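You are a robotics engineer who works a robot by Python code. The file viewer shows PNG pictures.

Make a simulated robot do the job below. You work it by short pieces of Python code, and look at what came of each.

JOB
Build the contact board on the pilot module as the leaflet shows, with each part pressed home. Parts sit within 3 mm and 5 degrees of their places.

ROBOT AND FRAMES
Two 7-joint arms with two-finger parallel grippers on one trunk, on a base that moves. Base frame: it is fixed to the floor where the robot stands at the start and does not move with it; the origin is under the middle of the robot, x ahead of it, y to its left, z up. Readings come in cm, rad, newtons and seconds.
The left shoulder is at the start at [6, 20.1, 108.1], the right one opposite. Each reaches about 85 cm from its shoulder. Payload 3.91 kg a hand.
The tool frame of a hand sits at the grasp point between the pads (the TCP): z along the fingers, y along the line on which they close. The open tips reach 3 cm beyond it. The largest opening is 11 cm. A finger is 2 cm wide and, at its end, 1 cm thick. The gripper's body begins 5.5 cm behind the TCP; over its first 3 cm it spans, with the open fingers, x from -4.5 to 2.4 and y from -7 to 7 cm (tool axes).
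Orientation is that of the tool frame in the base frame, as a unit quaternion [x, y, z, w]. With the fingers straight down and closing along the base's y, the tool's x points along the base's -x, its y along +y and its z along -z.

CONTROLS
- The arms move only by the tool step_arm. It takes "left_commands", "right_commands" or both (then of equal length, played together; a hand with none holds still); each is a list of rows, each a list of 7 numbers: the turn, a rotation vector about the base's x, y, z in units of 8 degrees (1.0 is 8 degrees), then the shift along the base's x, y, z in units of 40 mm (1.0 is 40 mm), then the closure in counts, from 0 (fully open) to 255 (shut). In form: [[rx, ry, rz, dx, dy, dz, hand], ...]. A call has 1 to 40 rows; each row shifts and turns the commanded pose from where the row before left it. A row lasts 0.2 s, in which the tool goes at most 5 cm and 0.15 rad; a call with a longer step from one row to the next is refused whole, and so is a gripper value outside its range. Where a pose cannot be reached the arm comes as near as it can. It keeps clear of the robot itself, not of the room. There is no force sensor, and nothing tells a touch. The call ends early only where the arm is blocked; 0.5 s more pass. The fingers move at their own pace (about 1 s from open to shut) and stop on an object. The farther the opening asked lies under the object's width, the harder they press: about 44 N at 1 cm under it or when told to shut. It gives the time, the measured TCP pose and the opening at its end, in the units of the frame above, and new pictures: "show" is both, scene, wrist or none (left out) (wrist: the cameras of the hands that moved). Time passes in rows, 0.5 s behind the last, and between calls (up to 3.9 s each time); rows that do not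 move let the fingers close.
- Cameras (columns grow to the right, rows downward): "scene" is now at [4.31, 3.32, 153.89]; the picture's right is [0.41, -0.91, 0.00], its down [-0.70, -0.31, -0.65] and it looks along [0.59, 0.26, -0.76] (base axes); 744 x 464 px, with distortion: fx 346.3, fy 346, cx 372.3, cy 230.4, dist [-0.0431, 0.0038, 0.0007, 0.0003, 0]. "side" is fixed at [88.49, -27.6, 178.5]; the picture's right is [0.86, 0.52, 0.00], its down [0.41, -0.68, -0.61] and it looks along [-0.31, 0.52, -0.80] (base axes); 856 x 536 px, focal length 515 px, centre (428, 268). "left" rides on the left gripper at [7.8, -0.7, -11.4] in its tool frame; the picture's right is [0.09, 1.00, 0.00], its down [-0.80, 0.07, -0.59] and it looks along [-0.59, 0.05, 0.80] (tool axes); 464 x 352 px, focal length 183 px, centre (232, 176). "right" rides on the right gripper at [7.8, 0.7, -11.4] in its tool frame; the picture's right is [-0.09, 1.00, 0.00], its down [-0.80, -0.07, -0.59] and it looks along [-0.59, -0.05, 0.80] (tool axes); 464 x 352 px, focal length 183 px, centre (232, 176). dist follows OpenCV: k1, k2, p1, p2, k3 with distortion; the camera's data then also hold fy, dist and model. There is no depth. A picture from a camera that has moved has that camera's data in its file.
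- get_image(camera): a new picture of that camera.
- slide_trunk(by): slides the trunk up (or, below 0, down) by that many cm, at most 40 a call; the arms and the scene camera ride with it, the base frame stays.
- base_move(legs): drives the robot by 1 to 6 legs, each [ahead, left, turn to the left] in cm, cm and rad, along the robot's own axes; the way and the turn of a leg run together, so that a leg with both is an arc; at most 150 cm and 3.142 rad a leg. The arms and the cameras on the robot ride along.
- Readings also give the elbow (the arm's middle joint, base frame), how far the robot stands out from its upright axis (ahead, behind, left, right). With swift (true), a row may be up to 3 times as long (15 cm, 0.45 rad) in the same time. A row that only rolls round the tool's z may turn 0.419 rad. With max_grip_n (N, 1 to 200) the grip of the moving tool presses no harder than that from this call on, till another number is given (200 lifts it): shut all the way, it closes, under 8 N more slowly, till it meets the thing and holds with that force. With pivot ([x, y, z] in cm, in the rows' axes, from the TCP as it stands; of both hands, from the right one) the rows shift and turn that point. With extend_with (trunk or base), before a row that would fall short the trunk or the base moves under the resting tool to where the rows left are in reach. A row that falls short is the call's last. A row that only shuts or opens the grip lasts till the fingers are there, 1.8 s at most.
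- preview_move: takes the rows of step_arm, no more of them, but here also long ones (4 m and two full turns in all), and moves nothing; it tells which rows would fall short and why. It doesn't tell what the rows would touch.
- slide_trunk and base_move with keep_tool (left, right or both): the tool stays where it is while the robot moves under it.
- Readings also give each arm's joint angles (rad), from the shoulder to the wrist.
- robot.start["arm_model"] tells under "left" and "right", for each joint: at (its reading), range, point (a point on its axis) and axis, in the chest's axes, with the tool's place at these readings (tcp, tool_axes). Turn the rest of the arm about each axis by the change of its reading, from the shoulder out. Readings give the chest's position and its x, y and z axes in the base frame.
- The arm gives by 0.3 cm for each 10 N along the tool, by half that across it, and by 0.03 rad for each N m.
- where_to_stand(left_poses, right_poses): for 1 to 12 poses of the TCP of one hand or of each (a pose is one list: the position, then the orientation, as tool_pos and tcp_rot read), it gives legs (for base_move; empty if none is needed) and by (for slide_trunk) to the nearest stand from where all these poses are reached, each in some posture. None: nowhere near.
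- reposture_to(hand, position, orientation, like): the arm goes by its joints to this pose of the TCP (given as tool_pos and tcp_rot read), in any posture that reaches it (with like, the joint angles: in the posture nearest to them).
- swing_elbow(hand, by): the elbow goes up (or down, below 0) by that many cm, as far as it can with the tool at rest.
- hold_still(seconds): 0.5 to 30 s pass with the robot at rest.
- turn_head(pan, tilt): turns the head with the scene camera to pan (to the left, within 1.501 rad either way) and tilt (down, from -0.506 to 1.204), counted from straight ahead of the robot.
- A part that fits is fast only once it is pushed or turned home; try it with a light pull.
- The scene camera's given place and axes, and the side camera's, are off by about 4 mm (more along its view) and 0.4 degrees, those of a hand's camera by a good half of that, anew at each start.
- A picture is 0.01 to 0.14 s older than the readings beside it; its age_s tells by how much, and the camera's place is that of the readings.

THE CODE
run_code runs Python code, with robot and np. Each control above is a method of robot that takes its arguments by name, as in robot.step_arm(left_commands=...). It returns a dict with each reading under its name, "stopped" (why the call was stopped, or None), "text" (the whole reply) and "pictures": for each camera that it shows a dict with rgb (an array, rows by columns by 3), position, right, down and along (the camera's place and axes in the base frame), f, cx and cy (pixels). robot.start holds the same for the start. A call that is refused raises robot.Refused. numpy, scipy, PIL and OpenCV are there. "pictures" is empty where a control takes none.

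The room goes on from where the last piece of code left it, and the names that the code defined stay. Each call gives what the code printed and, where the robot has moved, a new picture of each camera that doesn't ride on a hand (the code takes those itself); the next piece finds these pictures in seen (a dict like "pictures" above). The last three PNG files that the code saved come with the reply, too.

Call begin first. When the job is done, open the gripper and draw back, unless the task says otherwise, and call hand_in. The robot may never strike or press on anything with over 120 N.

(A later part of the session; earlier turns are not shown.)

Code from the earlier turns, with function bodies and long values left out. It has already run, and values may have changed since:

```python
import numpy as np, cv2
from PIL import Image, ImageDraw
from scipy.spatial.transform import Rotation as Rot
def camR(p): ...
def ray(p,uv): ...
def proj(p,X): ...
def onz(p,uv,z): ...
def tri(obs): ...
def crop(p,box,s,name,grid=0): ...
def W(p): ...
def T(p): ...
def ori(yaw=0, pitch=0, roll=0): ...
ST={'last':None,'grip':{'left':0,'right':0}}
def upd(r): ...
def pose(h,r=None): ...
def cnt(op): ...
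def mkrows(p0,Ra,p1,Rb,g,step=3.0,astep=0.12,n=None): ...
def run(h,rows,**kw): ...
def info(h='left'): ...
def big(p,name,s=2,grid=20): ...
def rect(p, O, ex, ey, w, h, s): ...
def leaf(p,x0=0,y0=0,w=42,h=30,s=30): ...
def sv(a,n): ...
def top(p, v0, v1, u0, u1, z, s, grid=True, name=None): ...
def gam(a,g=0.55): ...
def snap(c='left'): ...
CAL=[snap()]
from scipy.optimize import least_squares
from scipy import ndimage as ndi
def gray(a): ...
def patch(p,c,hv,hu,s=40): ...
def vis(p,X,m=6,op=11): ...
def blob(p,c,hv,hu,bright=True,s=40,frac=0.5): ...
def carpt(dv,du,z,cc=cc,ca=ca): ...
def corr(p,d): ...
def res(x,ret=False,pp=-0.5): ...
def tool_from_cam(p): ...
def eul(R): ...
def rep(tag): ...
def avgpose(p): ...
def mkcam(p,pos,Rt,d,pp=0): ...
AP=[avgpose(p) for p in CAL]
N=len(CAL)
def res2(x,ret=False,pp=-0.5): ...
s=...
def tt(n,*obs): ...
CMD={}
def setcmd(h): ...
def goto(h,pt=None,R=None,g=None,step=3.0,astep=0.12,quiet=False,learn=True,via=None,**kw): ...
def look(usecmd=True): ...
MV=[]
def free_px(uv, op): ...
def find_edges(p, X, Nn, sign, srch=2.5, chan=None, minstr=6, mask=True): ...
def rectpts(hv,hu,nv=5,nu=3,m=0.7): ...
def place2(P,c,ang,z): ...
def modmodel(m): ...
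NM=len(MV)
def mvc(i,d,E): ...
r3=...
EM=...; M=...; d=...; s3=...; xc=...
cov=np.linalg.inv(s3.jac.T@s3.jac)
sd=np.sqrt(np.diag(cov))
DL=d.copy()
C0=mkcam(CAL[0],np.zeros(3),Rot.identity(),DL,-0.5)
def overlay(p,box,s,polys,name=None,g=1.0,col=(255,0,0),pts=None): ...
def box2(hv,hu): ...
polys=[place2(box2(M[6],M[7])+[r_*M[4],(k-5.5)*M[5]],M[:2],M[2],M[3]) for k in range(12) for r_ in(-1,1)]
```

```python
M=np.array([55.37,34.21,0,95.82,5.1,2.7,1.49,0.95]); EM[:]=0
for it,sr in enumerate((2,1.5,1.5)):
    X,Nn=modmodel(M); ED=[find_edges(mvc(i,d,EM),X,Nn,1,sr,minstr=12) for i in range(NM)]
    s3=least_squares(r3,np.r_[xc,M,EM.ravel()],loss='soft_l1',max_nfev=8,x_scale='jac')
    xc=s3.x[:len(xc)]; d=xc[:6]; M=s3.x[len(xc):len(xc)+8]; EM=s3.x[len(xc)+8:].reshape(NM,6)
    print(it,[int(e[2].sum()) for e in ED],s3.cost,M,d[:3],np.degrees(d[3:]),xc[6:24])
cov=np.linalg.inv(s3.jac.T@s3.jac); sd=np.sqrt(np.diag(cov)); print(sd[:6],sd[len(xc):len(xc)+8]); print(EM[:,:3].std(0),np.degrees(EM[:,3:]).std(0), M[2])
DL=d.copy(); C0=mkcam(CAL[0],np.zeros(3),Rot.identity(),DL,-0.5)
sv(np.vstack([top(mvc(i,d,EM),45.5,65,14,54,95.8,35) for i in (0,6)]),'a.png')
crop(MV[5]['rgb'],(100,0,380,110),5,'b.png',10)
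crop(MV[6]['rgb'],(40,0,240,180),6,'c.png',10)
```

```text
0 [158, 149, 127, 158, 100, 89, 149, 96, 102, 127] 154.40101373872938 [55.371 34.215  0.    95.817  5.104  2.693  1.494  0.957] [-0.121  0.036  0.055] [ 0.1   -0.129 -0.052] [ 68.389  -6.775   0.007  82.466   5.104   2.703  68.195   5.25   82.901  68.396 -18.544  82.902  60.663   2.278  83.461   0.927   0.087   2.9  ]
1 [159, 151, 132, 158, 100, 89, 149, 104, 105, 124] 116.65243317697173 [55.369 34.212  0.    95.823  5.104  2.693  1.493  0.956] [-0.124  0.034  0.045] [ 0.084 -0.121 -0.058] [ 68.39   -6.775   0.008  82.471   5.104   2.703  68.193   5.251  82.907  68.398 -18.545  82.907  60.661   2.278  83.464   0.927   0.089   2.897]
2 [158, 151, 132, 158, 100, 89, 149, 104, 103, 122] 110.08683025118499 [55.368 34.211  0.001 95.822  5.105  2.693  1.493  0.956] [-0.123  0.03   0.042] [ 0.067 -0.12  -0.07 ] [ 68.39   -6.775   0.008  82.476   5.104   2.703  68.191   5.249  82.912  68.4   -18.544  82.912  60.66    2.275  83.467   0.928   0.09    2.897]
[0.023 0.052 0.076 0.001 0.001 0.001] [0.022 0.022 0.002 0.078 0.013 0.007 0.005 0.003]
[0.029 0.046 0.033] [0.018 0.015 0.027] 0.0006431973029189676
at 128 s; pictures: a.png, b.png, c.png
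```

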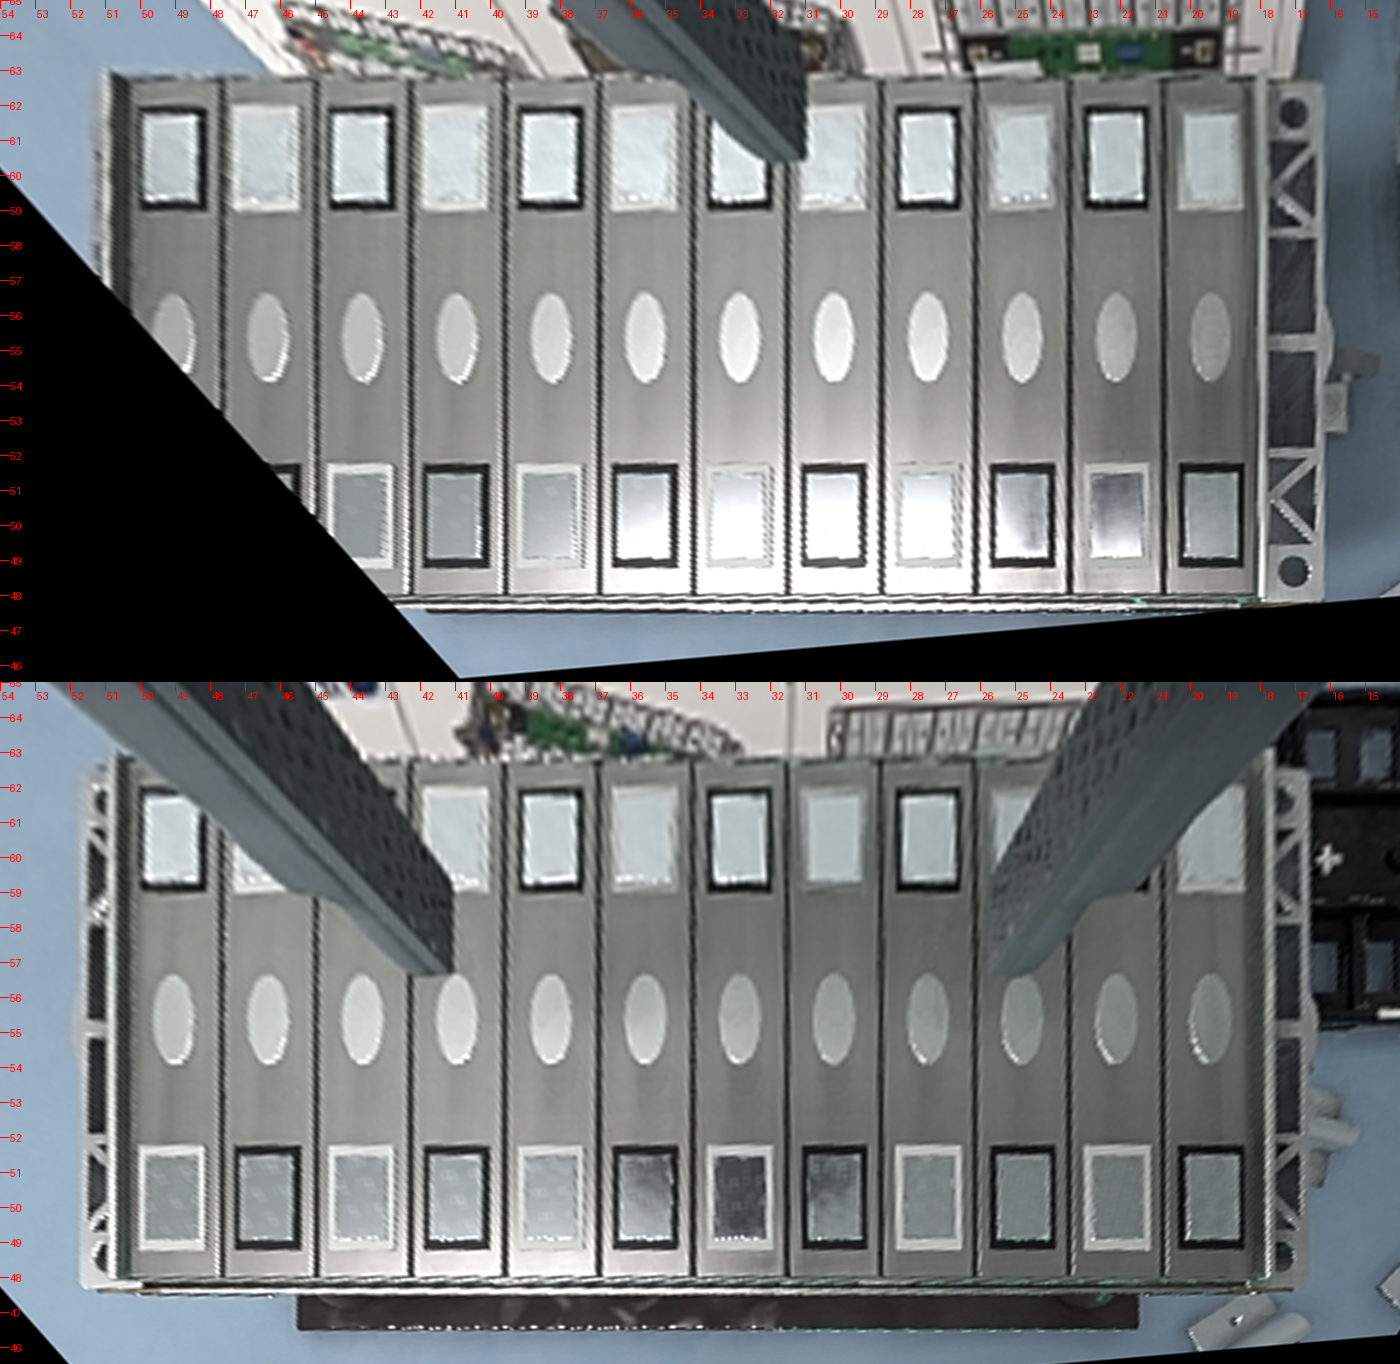

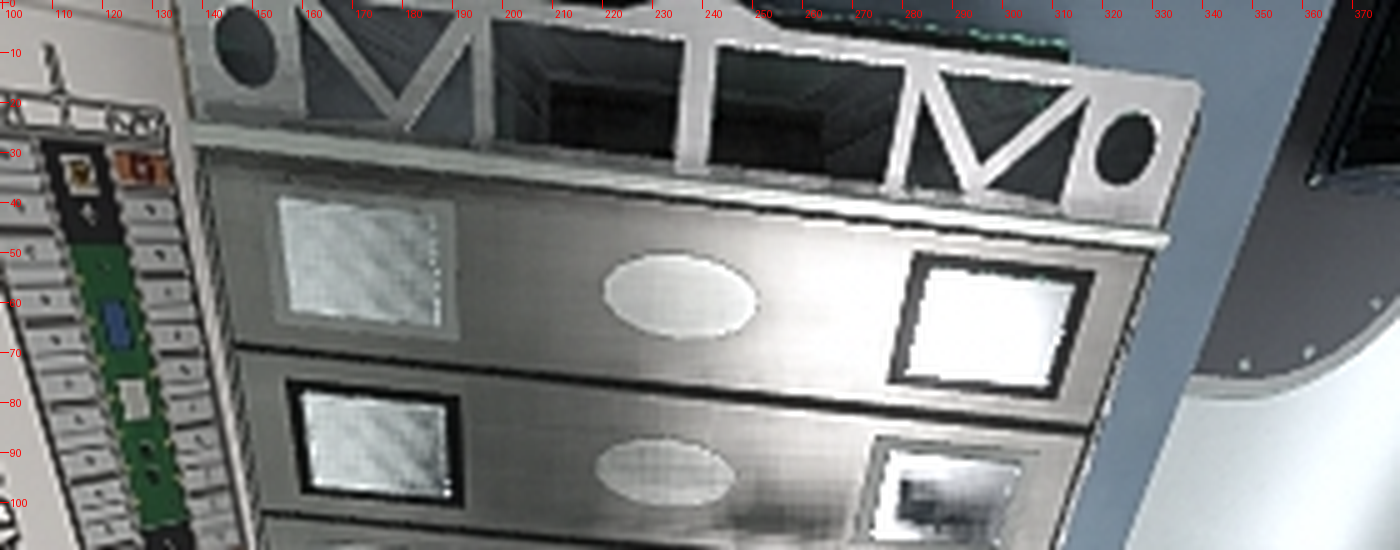

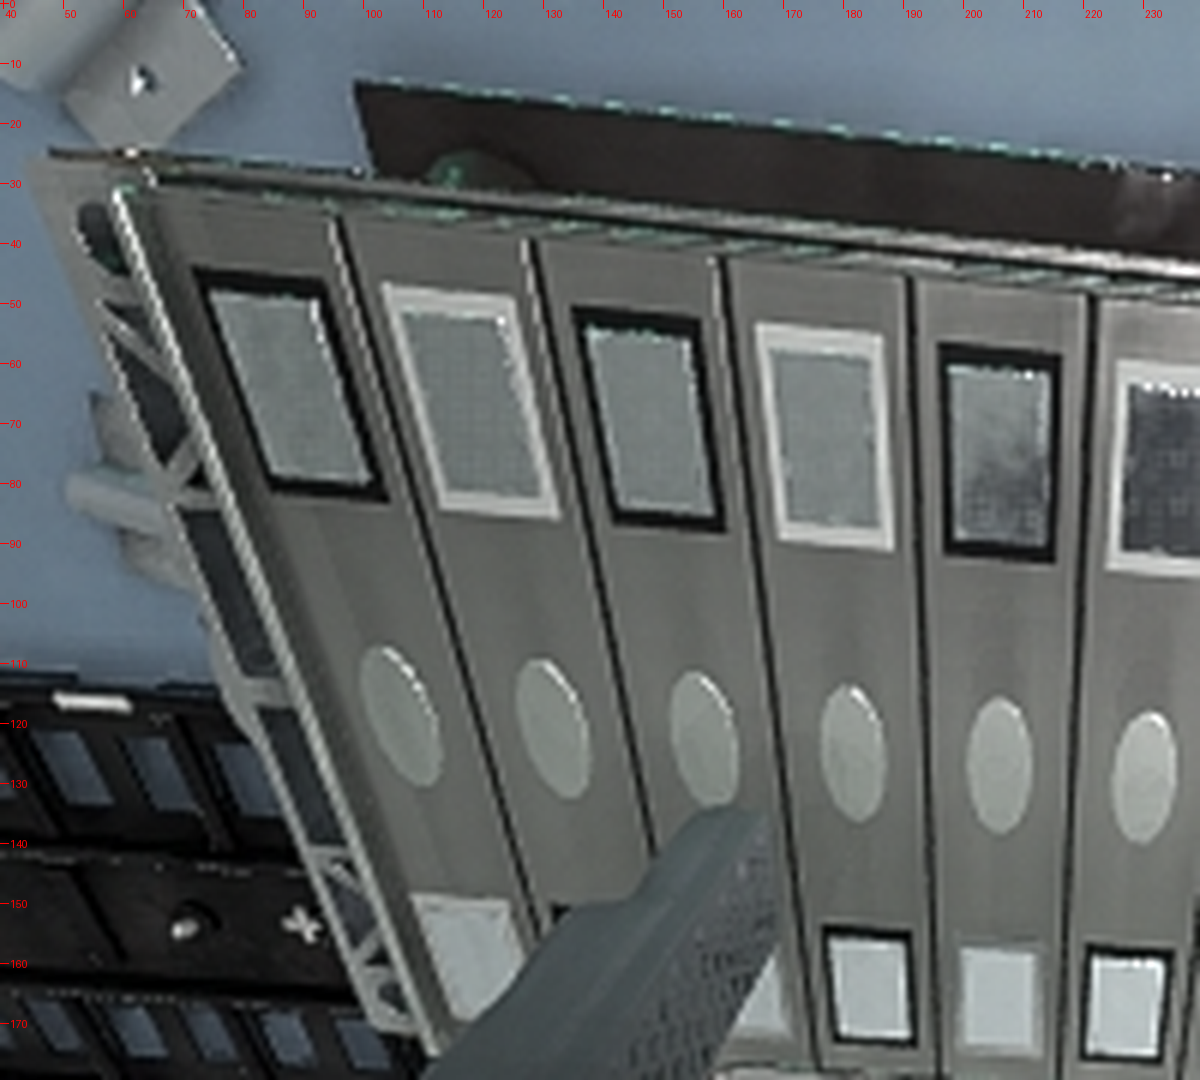

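```python
MOD=M.copy()
EC=xc[24:].reshape(N,6)
CC=[mkcam(p,AP[i][0]+EC[i,:3],Rot.from_rotvec(EC[i,3:])*AP[i][1],DL,-0.5) for i,p in enumerate(CAL)]
for c in CC: c['op']=11
def winmodel(p,c,ang,zt,zb,hv,hu,row=5.1,pitch=2.7,skip=()):
    # carrier frame as on the module: +a far (6-bar row), +b left (minus end)
    P,Nn=rectpts(hv,hu); Ps=[];Ns=[];div=[]
    for r_ in(-1,1):
        for k in range(12):
            if (r_,k) in skip: continue
            Ps.append(P+[r_*row,(k-5.5)*pitch]); Ns.append(Nn)
            sd=(1 if k%2 else -1)*r_      # side on which a divider stands
            dv=(Nn[:,1]==sd)|((k==0)&(Nn[:,1]==-1))|((k==11)&(Nn[:,1]==1))
            div.append(np.where(dv,0.30,np.where(Nn[:,0]==-r_,0.75,np.where(Nn[:,0]==r_,1.0,1.5))))
    X=place2(np.vstack(Ps),c,ang,zt); Nw=place2(np.vstack(Ns),[0,0],ang,0); div=np.concatenate(div)
    dcam=T(p['position'])-X; sl=(dcam*Nw).sum(1)/dcam[:,2]
    X[:,2]=np.where(sl>0,zt,zb)
    return X,Nw,(sl<div)&(np.abs(sl)<1.0)
w=np.array([68.39,-6.775,np.pi+0.008,82.75,82.3,1.22,0.78,5.1,2.7])
for sr in (2,1.5,1.5):
    ED=[]
    for c in CC:
        X,Nw,ok=winmodel(c,w[:2],*w[2:]); e=find_edges(c,X,Nw,-1,sr,minstr=5); ED.append((e[0],e[1],e[2]&ok))
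    def r4(w): return np.concatenate([((proj(c,W(winmodel(c,w[:2],*w[2:])[0][e[2]]))-e[0][e[2]])*e[1][e[2]]).sum(1) for c,e in zip(CC,ED)])
    s4=least_squares(r4,w,loss='soft_l1',f_scale=0.3); w=s4.x; print(w,np.degrees(w[2]),len(s4.fun),np.std(s4.fun))
WIN=w.copy()
goto('left',[55,30,108],ori(-90,0),via=[([55,33,106],ori(-90,0))])
goto('left',[68.38,-5.42,92],ori(-89.55,0),via=[([64,0,108],None)],g=cnt(7.2))
upd(robot.hold_still(seconds=0.5))
def fitwin(p,c,ang,zt,free=(0,1,2),srs=(3,2,1.5),skip=(),dz=None,sign=-1,verbose=True):
    x=np.array([c[0],c[1],ang,zt],float); free=list(free); dz=WIN[3]-WIN[4] if dz is None else dz
    def mdl(x): return winmodel(p,x[:2],x[2],x[3],x[3]-dz,WIN[5],WIN[6],skip=skip)
    for sr in srs:
        X,Nw,ok=mdl(x); e=find_edges(p,X,Nw,sign,sr,minstr=5); ok=ok&e[2]
        def f(y):
            z=x.copy(); z[free]=y
            return ((proj(p,W(mdl(z)[0][ok]))-e[0][ok])*e[1][ok]).sum(1)
        so=least_squares(f,x[free],loss='soft_l1',f_scale=0.3); x[free]=so.x
    if verbose: print('fitwin',x[:2],'ang %.2f z %.2f'%(np.degrees(x[2]),x[3]),'n',ok.sum(),'rms %.2f'%np.std(so.fun))
    return x
p=look(); x=fitwin(p,WIN[:2],WIN[2],WIN[3]); fitwin(p,WIN[:2],WIN[2],WIN[3],free=(0,1,2,3)); print(T(p['tool'][0]),eul(p['tool'][1]))
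big(p,'a.png',2)
```

```text
[68.333 -6.69   3.151 82.804 82.577  1.216  0.805  5.111  2.702] 180.52231228122284 2750 0.8183327315486867
[68.319 -6.67   3.151 82.858 82.624  1.218  0.817  5.105  2.699] 180.5300507163174 2927 0.34710536406206904
[68.316 -6.667  3.151 82.867 82.631  1.219  0.818  5.104  2.698] 180.53825075694013 2923 0.35044222278529225
left at [ 54.98  30.   107.99] err [-0.02  0.   -0.01] ypr [-90.1  -0.   -0.2] op 11.0 q [ 0.46  0.2   0.5   1.97 -0.52  1.07 -1.26] elb [ 29.  38. 144.]
left at [68.49 -5.39 91.86] err [ 0.11  0.03 -0.14] ypr [-89.5  -0.2   0. ] op 7.19 q [-0.32  1.26  0.42  1.18 -0.82  1.1  -0.55] elb [ 54.  18. 127.]
fitwin [68.239 -6.713] ang 180.52 z 82.87 n 161 rms 0.27
fitwin [68.243 -6.718] ang 180.53 z 82.84 n 163 rms 0.28
[68.463 -5.376 91.936] [-89.416  -0.192  -0.053]
at 135 s; pictures: scene, side, a.png
```

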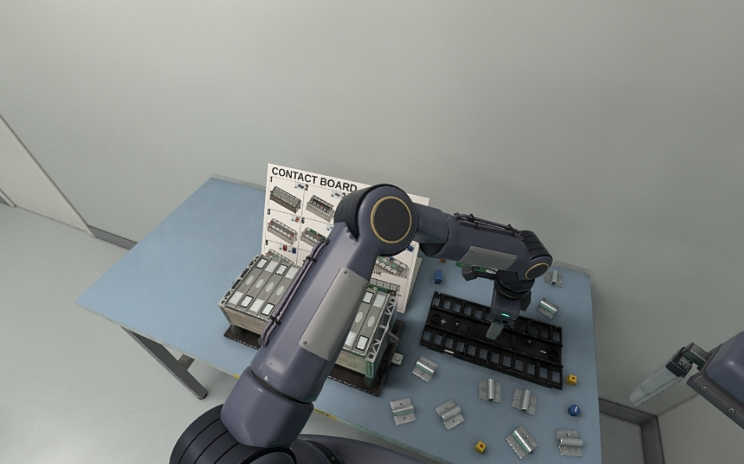

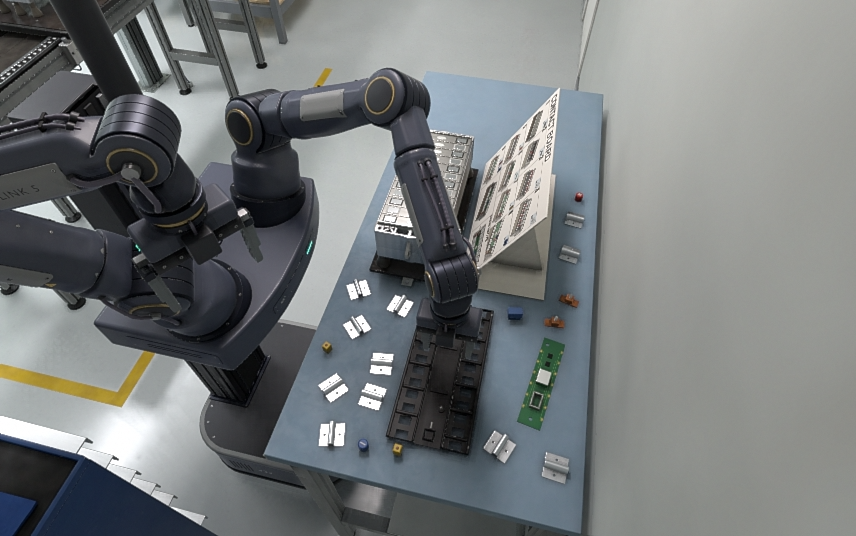

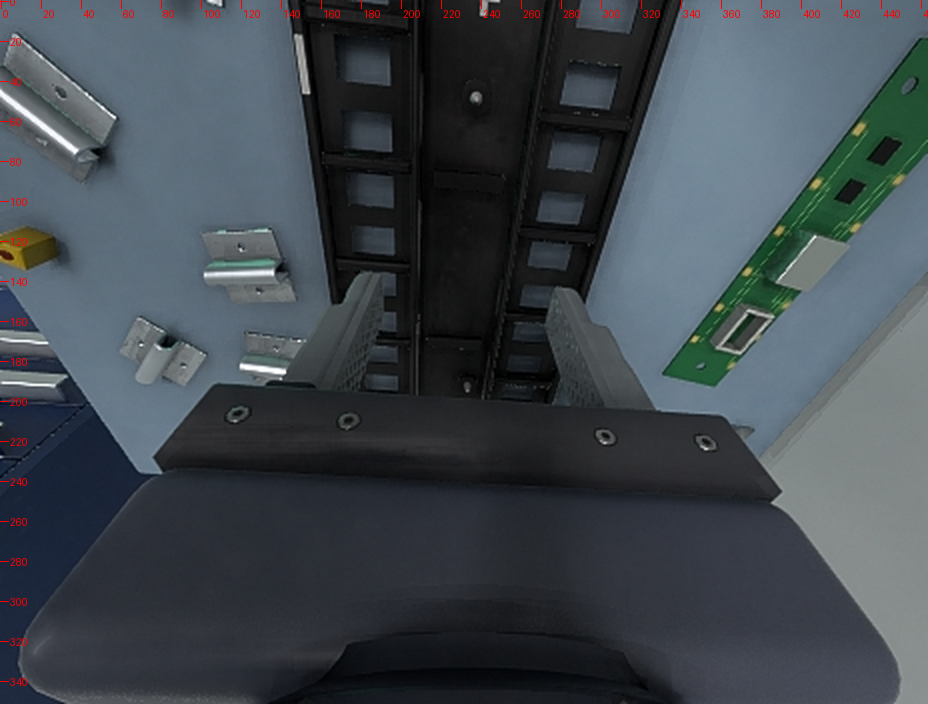

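```python
def rel(d,h='left',**kw):
    return goto(h,T(CMD[h][0])+np.array(d,float),**kw)
def settle(t=0.5): return upd(robot.hold_still(seconds=t))
def grip(op,h='left',force=None):
    g=cnt(op); ST['grip'][h]=g
    kw={} if force is None else {'max_grip_n':force}
    r=run(h,[[0,0,0,0,0,0,g]],**kw); r=settle(0.5); print('opening',r[h+'_opening']); return r
rel([-0.23,0.01,-4.4],step=1.5); settle()
p=look(); x=fitwin(p,WIN[:2],WIN[2],WIN[3]); fitwin(p,WIN[:2],WIN[2],WIN[3],free=(0,1,2,3)); t=T(p['tool'][0]); print(t,eul(p['tool'][1]))
e=x[:2]+np.array([-0.013,1.35])-t[:2]; print('corr',e)
rel([e[0],e[1],-0.7],step=1); settle()
p=look(); x=fitwin(p,WIN[:2],WIN[2],WIN[3],free=(0,1,2,3)); t=T(p['tool'][0]); print(t,eul(p['tool'][1]),x[:2]+np.array([-0.013,1.35])-t[:2])
crop(gam(p['rgb']),(130,60,340,200),6,'a.png',10)
```

```text
left at [68.37 -5.46 87.65] err [ 0.22 -0.05  0.06] ypr [-89.5  -0.2   0. ] op 7.19 q [-0.3   1.34  0.41  1.16 -0.87  1.04 -0.53] elb [ 54.  18. 124.]
fitwin [68.165 -6.689] ang 180.47 z 82.87 n 103 rms 0.31
fitwin [68.154 -6.684] ang 180.44 z 82.91 n 99 rms 0.26
[68.208 -5.463 87.583] [-89.469  -0.134  -0.086]
corr [-0.057  0.124]
left at [68.25 -5.39 86.94] err [ 0.13 -0.1   0.05] ypr [-89.5  -0.2   0. ] op 7.19 q [-0.3   1.35  0.4   1.17 -0.87  1.03 -0.53] elb [ 55.  17. 124.]
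fitwin [68.179 -6.647] ang 180.53 z 82.93 n 96 rms 0.26
[68.209 -5.305 86.895] [-89.399  -0.193  -0.008] [-0.043  0.008]
at 137 s; pictures: scene, side, a.png
```

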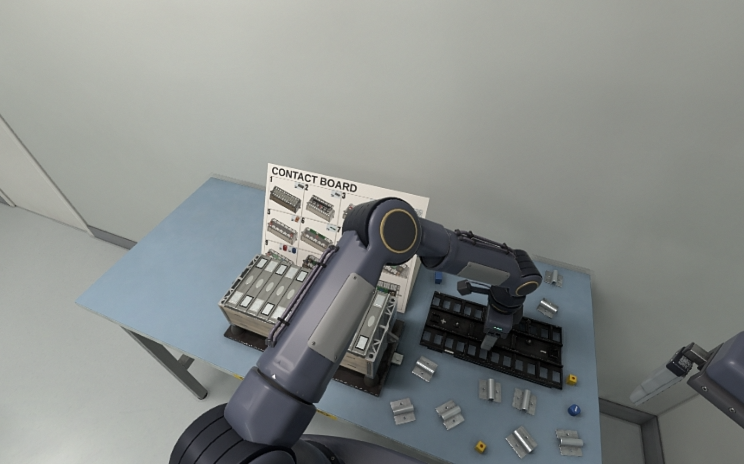

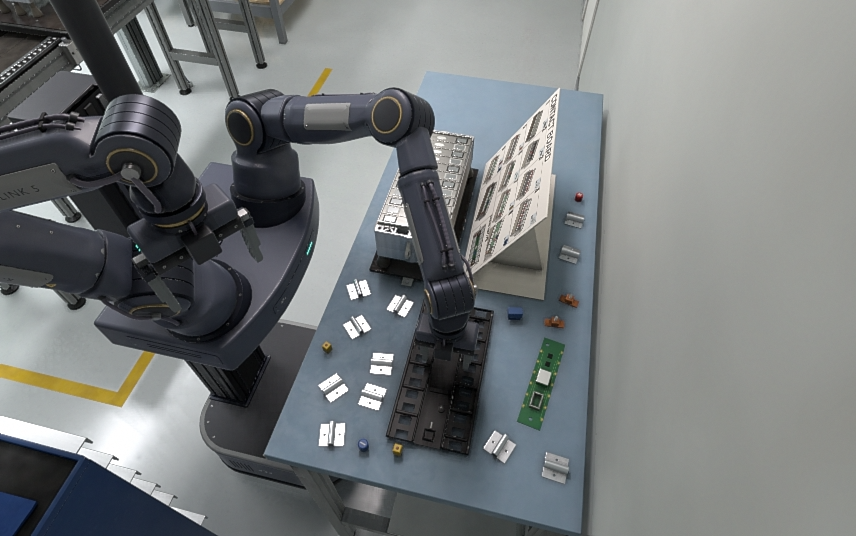

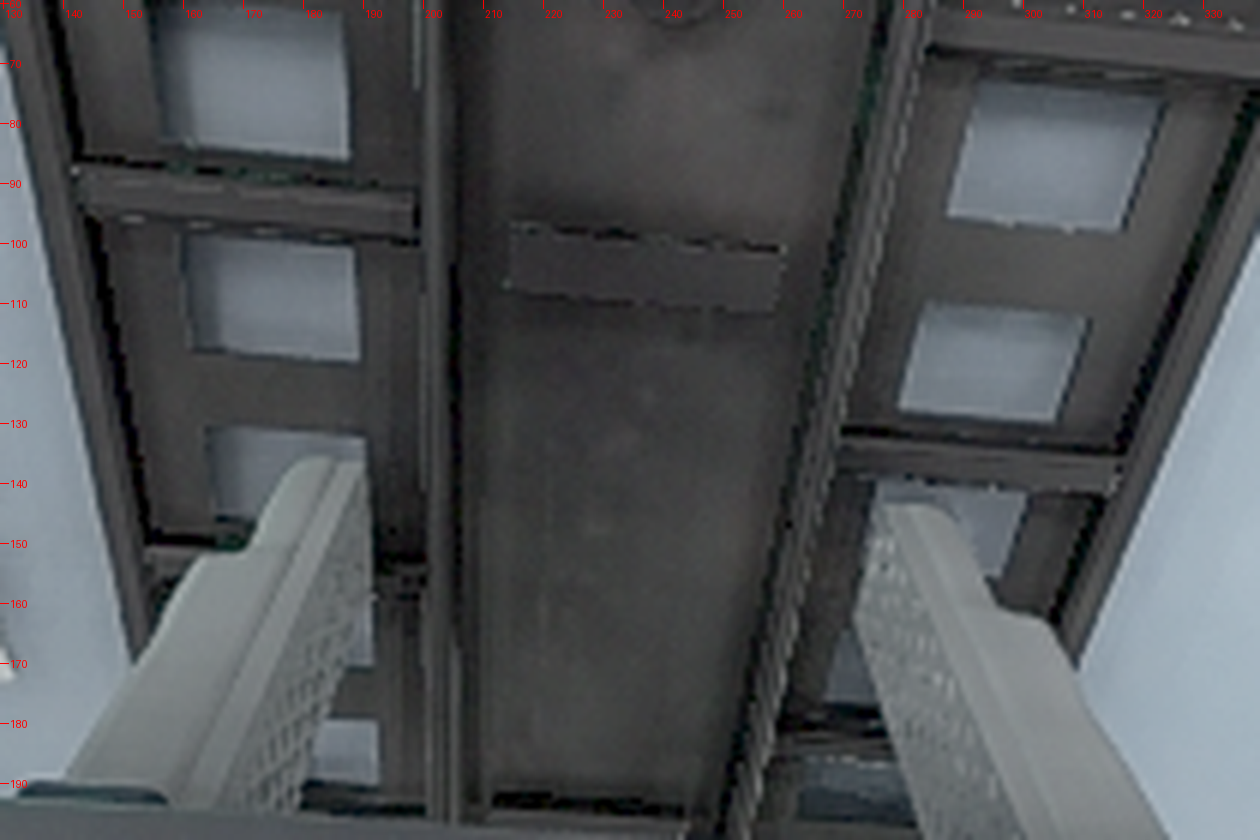

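```python
rel([-0.04,0,-0.85],step=0.4); settle()
p=look(); x=fitwin(p,WIN[:2],WIN[2],WIN[3],free=(0,1,2,3)); t=T(p['tool'][0]); print(t,eul(p['tool'][1]),x[:2]+np.array([-0.013,1.35])-t[:2],t[2]-x[3])
grip(0,force=30)
p=look(); x=fitwin(p,WIN[:2],WIN[2],WIN[3],free=(0,1,2,3)); t=T(p['tool'][0]); print(t,eul(p['tool'][1]),x[:2]+np.array([-0.013,1.35])-t[:2],t[2]-x[3])
g0=p
rel([0,0,3],step=0.6); settle()
p=look(); x=fitwin(p,WIN[:2],WIN[2],WIN[3]+3,free=(0,1,2,3)); t=T(p['tool'][0]); print(t,eul(p['tool'][1]),x[:2]+np.array([-0.013,1.35])-t[:2],t[2]-x[3])
sv(np.vstack([cv2.resize(gam(q['rgb'][:200]),None,fx=2.5,fy=2.5,interpolation=cv2.INTER_CUBIC) for q in (g0,p)]),'a.png')
```

```text
left at [68.25 -5.29 86.09] err [0.16 0.01 0.04] ypr [-89.5  -0.2   0. ] op 7.19 q [-0.3   1.36  0.4   1.17 -0.88  1.01 -0.53] elb [ 54.  18. 123.]
fitwin [68.202 -6.688] ang 180.55 z 82.88 n 88 rms 0.25
[68.159 -5.292 86.043] [-89.427  -0.122  -0.03 ] [ 0.03  -0.046] 3.159774702822361
opening 5.67
fitwin [68.135 -6.681] ang 180.59 z 82.91 n 86 rms 0.23
[68.136 -5.271 86.075] [-89.484   0.022  -0.041] [-0.015 -0.06 ] 3.1669959827761005
left at [68.33 -5.13 89.1 ] err [0.23 0.16 0.05] ypr [-89.5  -0.1  -0.1] op 5.67 q [-0.3   1.31  0.41  1.18 -0.85  1.06 -0.54] elb [ 54.  18. 125.]
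fitwin [68.212 -6.622] ang 180.65 z 85.85 n 111 rms 0.19
[68.211 -5.216 89.017] [-89.442  -0.089  -0.066] [-0.011 -0.056] 3.1667636307106335
at 143 s; pictures: scene, side, a.png
```

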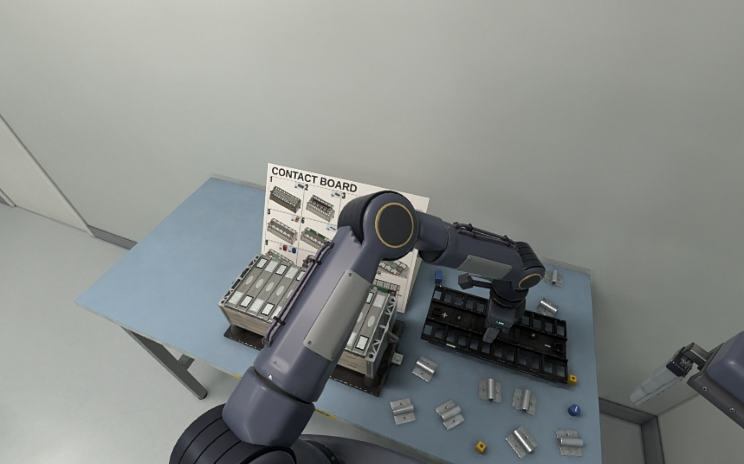

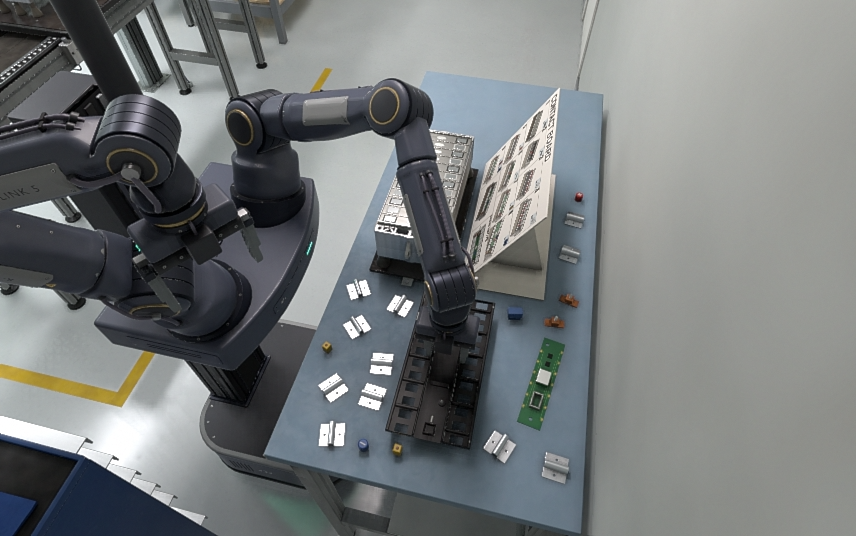

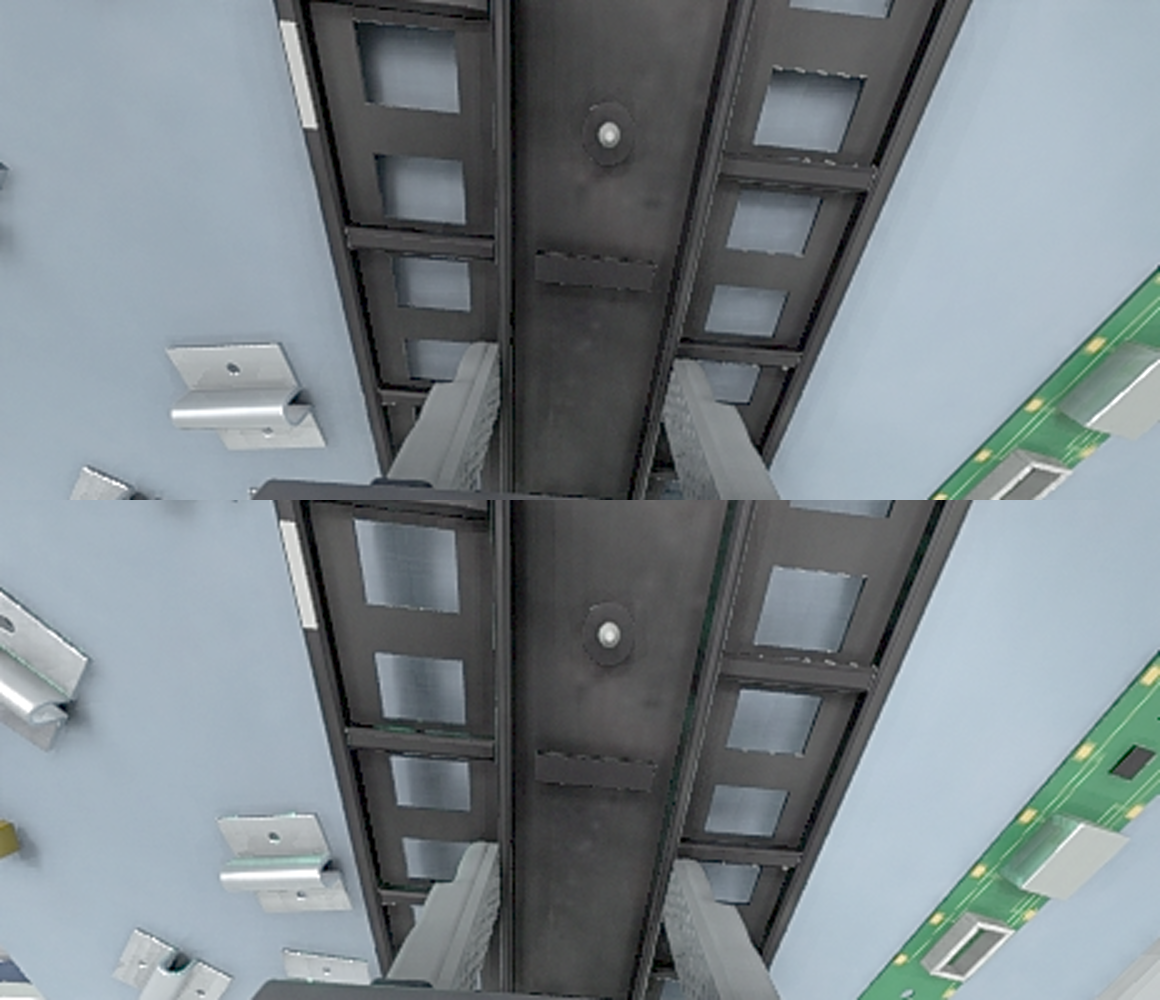

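```python
goto('left',[55,0,106],via=[([66,-4,96],None),([60,-2,106],None)],step=2)
goto('left',[55,0,106],ori(90,0),via=[([55,0,106],ori(0,0))],astep=0.1)
goto('left',[55.37,32.80,103],ori(89.95,0),via=[([55.37,32.8,106],None)],step=2); settle()
p=look(); t=T(p['tool'][0]); print(t,eul(p['tool'][1]))
crop(gam(p['rgb'],0.7),(60,0,400,200),4,'a.png',10)
```

```text
left at [ 55.07   0.09 106.03] err [0.07 0.09 0.03] ypr [-89.5  -0.1  -0.1] op 5.67 q [-0.3   0.73  0.57  1.73 -0.68  1.15 -0.37] elb [ 44.  26. 140.]
left at [ 55.29   0.01 106.13] err [0.29 0.01 0.13] ypr [89.9  0.2  0.1] op 5.67 q [-0.79  0.66 -0.12  1.73 -0.23  1.    2.4 ] elb [ 37.  20. 144.]
left at [ 55.35  32.81 103.11] err [-0.02  0.01  0.11] ypr [90.4  0.1  0.2] op 5.67 q [-0.2   0.29 -0.39  2.   -0.32  0.83  1.61] elb [ 32.  34. 145.]
[ 55.354  32.8   103.014] [90.327  0.069  0.166]
at 158 s; pictures: scene, side, a.png
```

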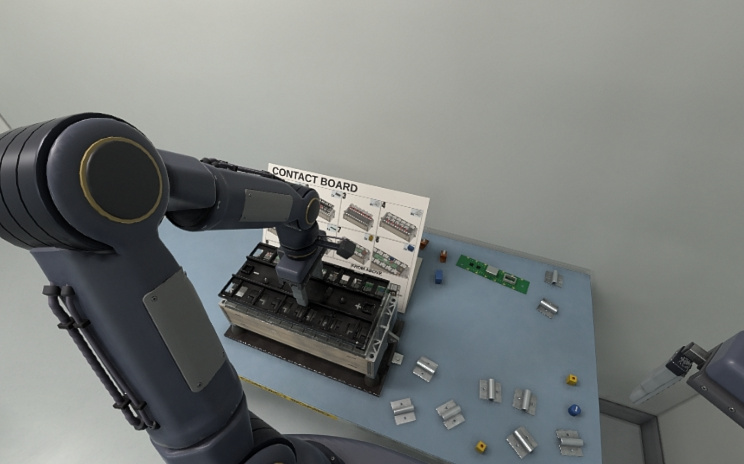

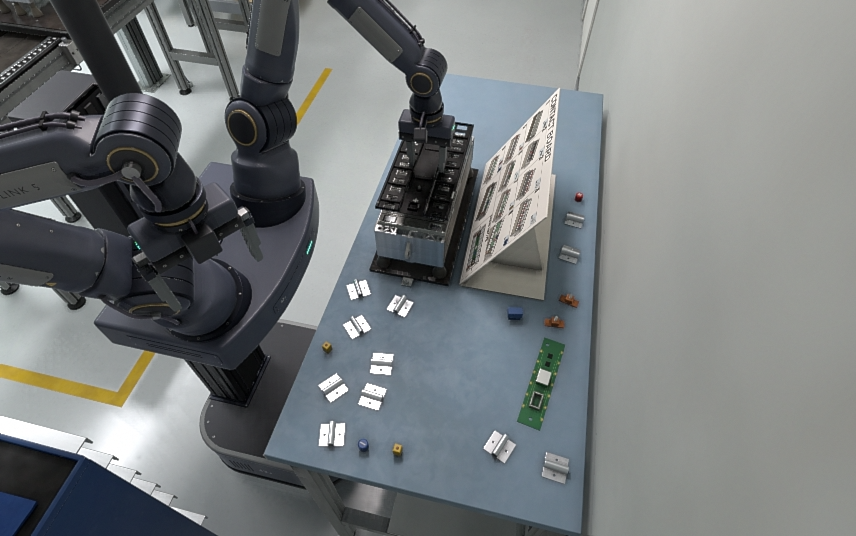

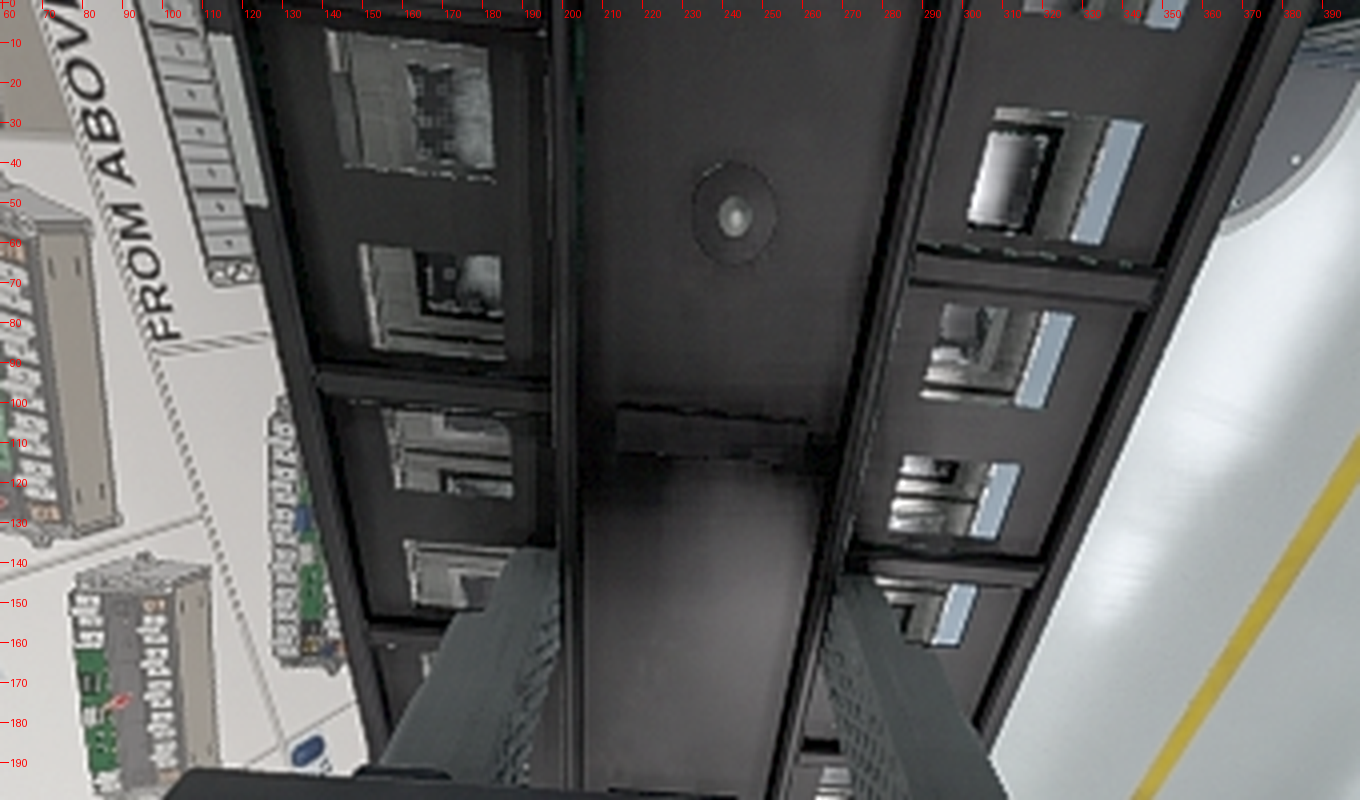

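```python
goto('left',[55.37,32.80,101.0],ori(89.7,0),step=0.8); settle()
def modpolys(m=MOD): 
    out=[place2(box2(m[6],m[7])+[r_*m[4],(k-5.5)*m[5]],m[:2],m[2],m[3]) for k in range(12) for r_ in(-1,1)]
    return out
p=look(); t=T(p['tool'][0]); print(t,eul(p['tool'][1]))
overlay(p,(120,0,370,170),5.5,modpolys(),'a.png',g=0.7)
crop(robot.get_image(camera='scene')['pictures']['scene'],(200,230,420,380),6,'b.png')
```

```text
left at [ 55.54  32.73 101.05] err [ 0.17 -0.07  0.05] ypr [89.9  0.1  0.2] op 5.67 q [-0.18  0.34 -0.39  2.02 -0.32  0.77  1.59] elb [ 34.  33. 144.]
[ 55.448  32.786 101.062] [89.839  0.113  0.202]
at 160 s; pictures: scene, side, a.png, b.png
```

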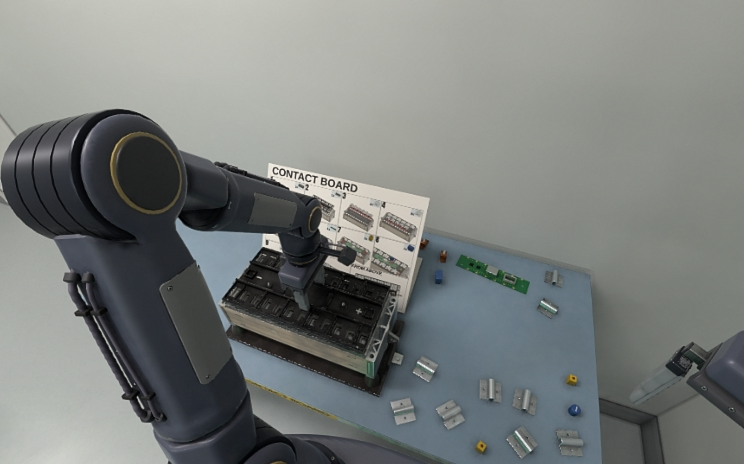

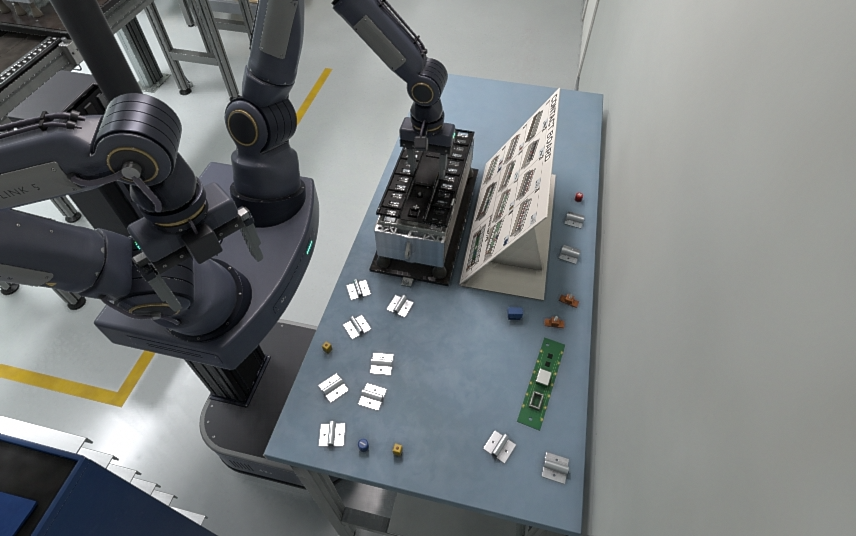

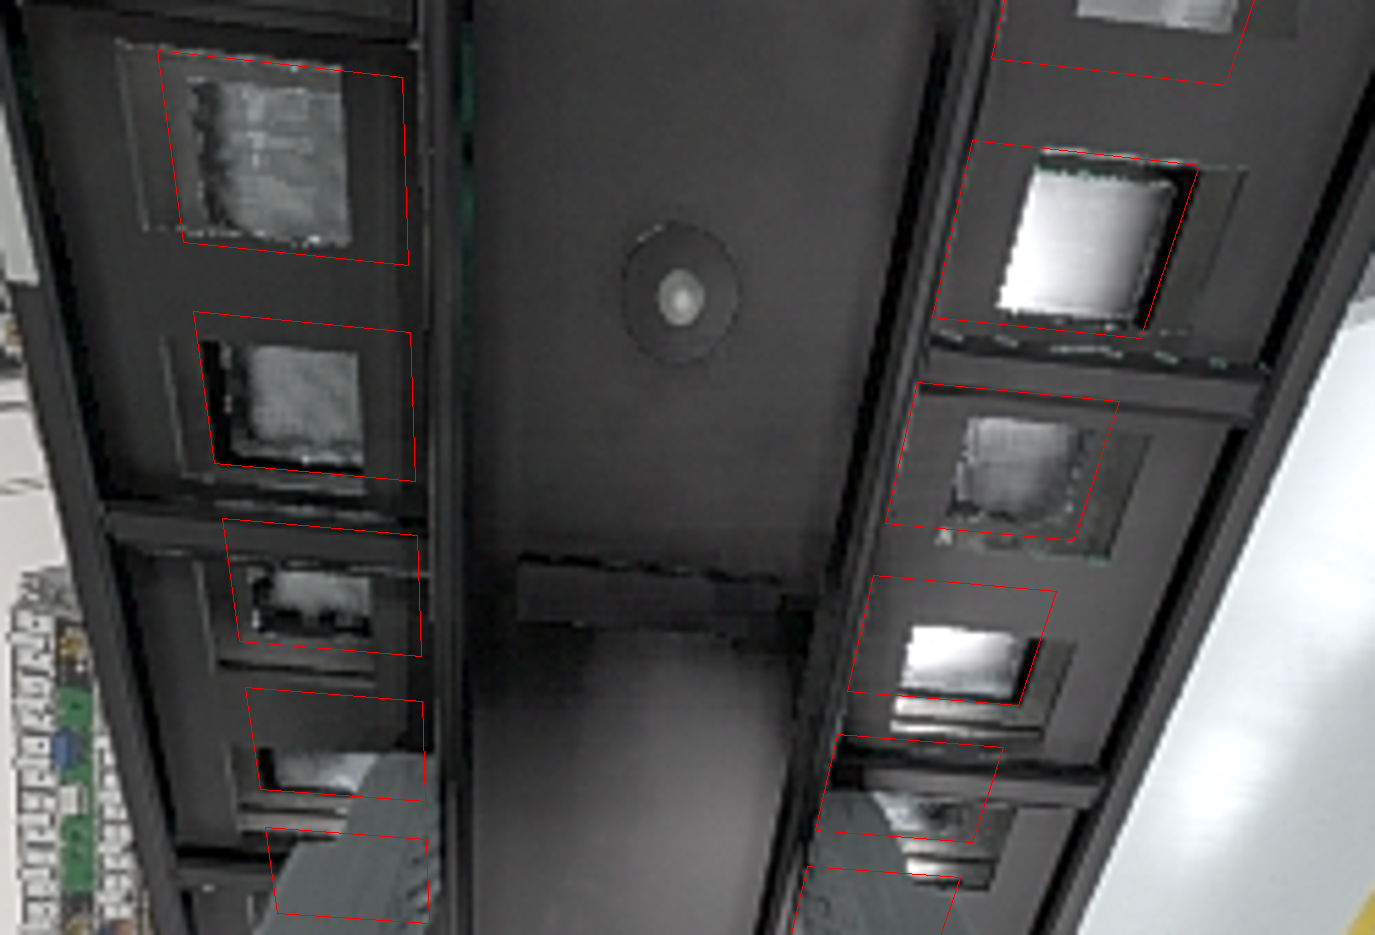

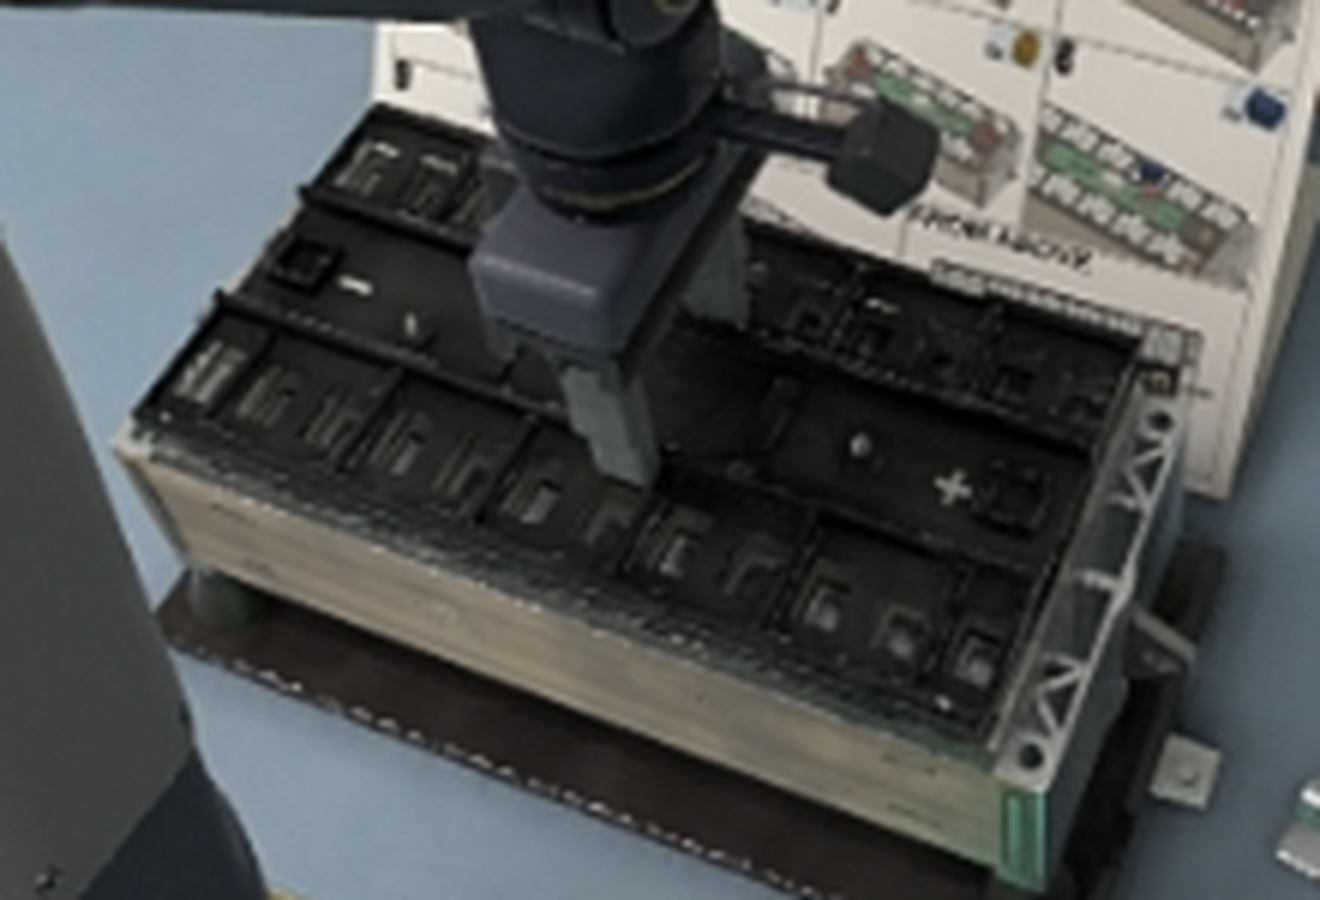

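```python
def meas():
    p=look(usecmd=False); return p,T(p['tool'][0]),eul(p['tool'][1])
def down(dz,n,tag=''):
    out=[]
    for i in range(n):
        rel([0,0,-dz],step=0.25,learn=False,quiet=True); 
        p,t,e=meas(); c=T(CMD['left'][0]); out.append(p)
        print(tag,'cmd z %.2f'%c[2],'dev',(t-c).round(2),'ypr',e.round(2),'op',p['op'])
    return out
print(T(CMD['left'][0]),eul(CMD['left'][1]))
goto('left',T(CMD['left'][0])+[-0.06,0.02,0],Rot.from_euler('z',0.08,degrees=True)*CMD['left'][1],learn=False)
o=down(0.35,5)
overlay(o[-1],(120,0,370,170),5.5,modpolys(),'a.png',g=0.7)
```

```text
[ 55.383  32.795 101.004] [89.712  0.009  0.018]
left at [ 55.5   32.77 101.11] err [ 0.17 -0.05  0.11] ypr [89.9  0.2  0.1] op 5.67 q [-0.18  0.33 -0.4   2.02 -0.32  0.77  1.59] elb [ 34.  33. 144.]
 cmd z 100.65 dev [0.21 0.05 0.03] ypr [89.84  0.11  0.23] op 5.67
 cmd z 100.30 dev [0.16 0.05 0.04] ypr [89.85  0.14  0.2 ] op 5.67
 cmd z 99.95 dev [0.13 0.08 0.05] ypr [89.94 -0.    0.1 ] op 5.67
 cmd z 99.60 dev [0.07 0.06 0.29] ypr [89.97 -0.08  0.04] op 5.67
 cmd z 99.25 dev [0.03 0.01 0.48] ypr [89.91 -0.26 -0.22] op 5.67
at 164 s; pictures: scene, side, a.png
```

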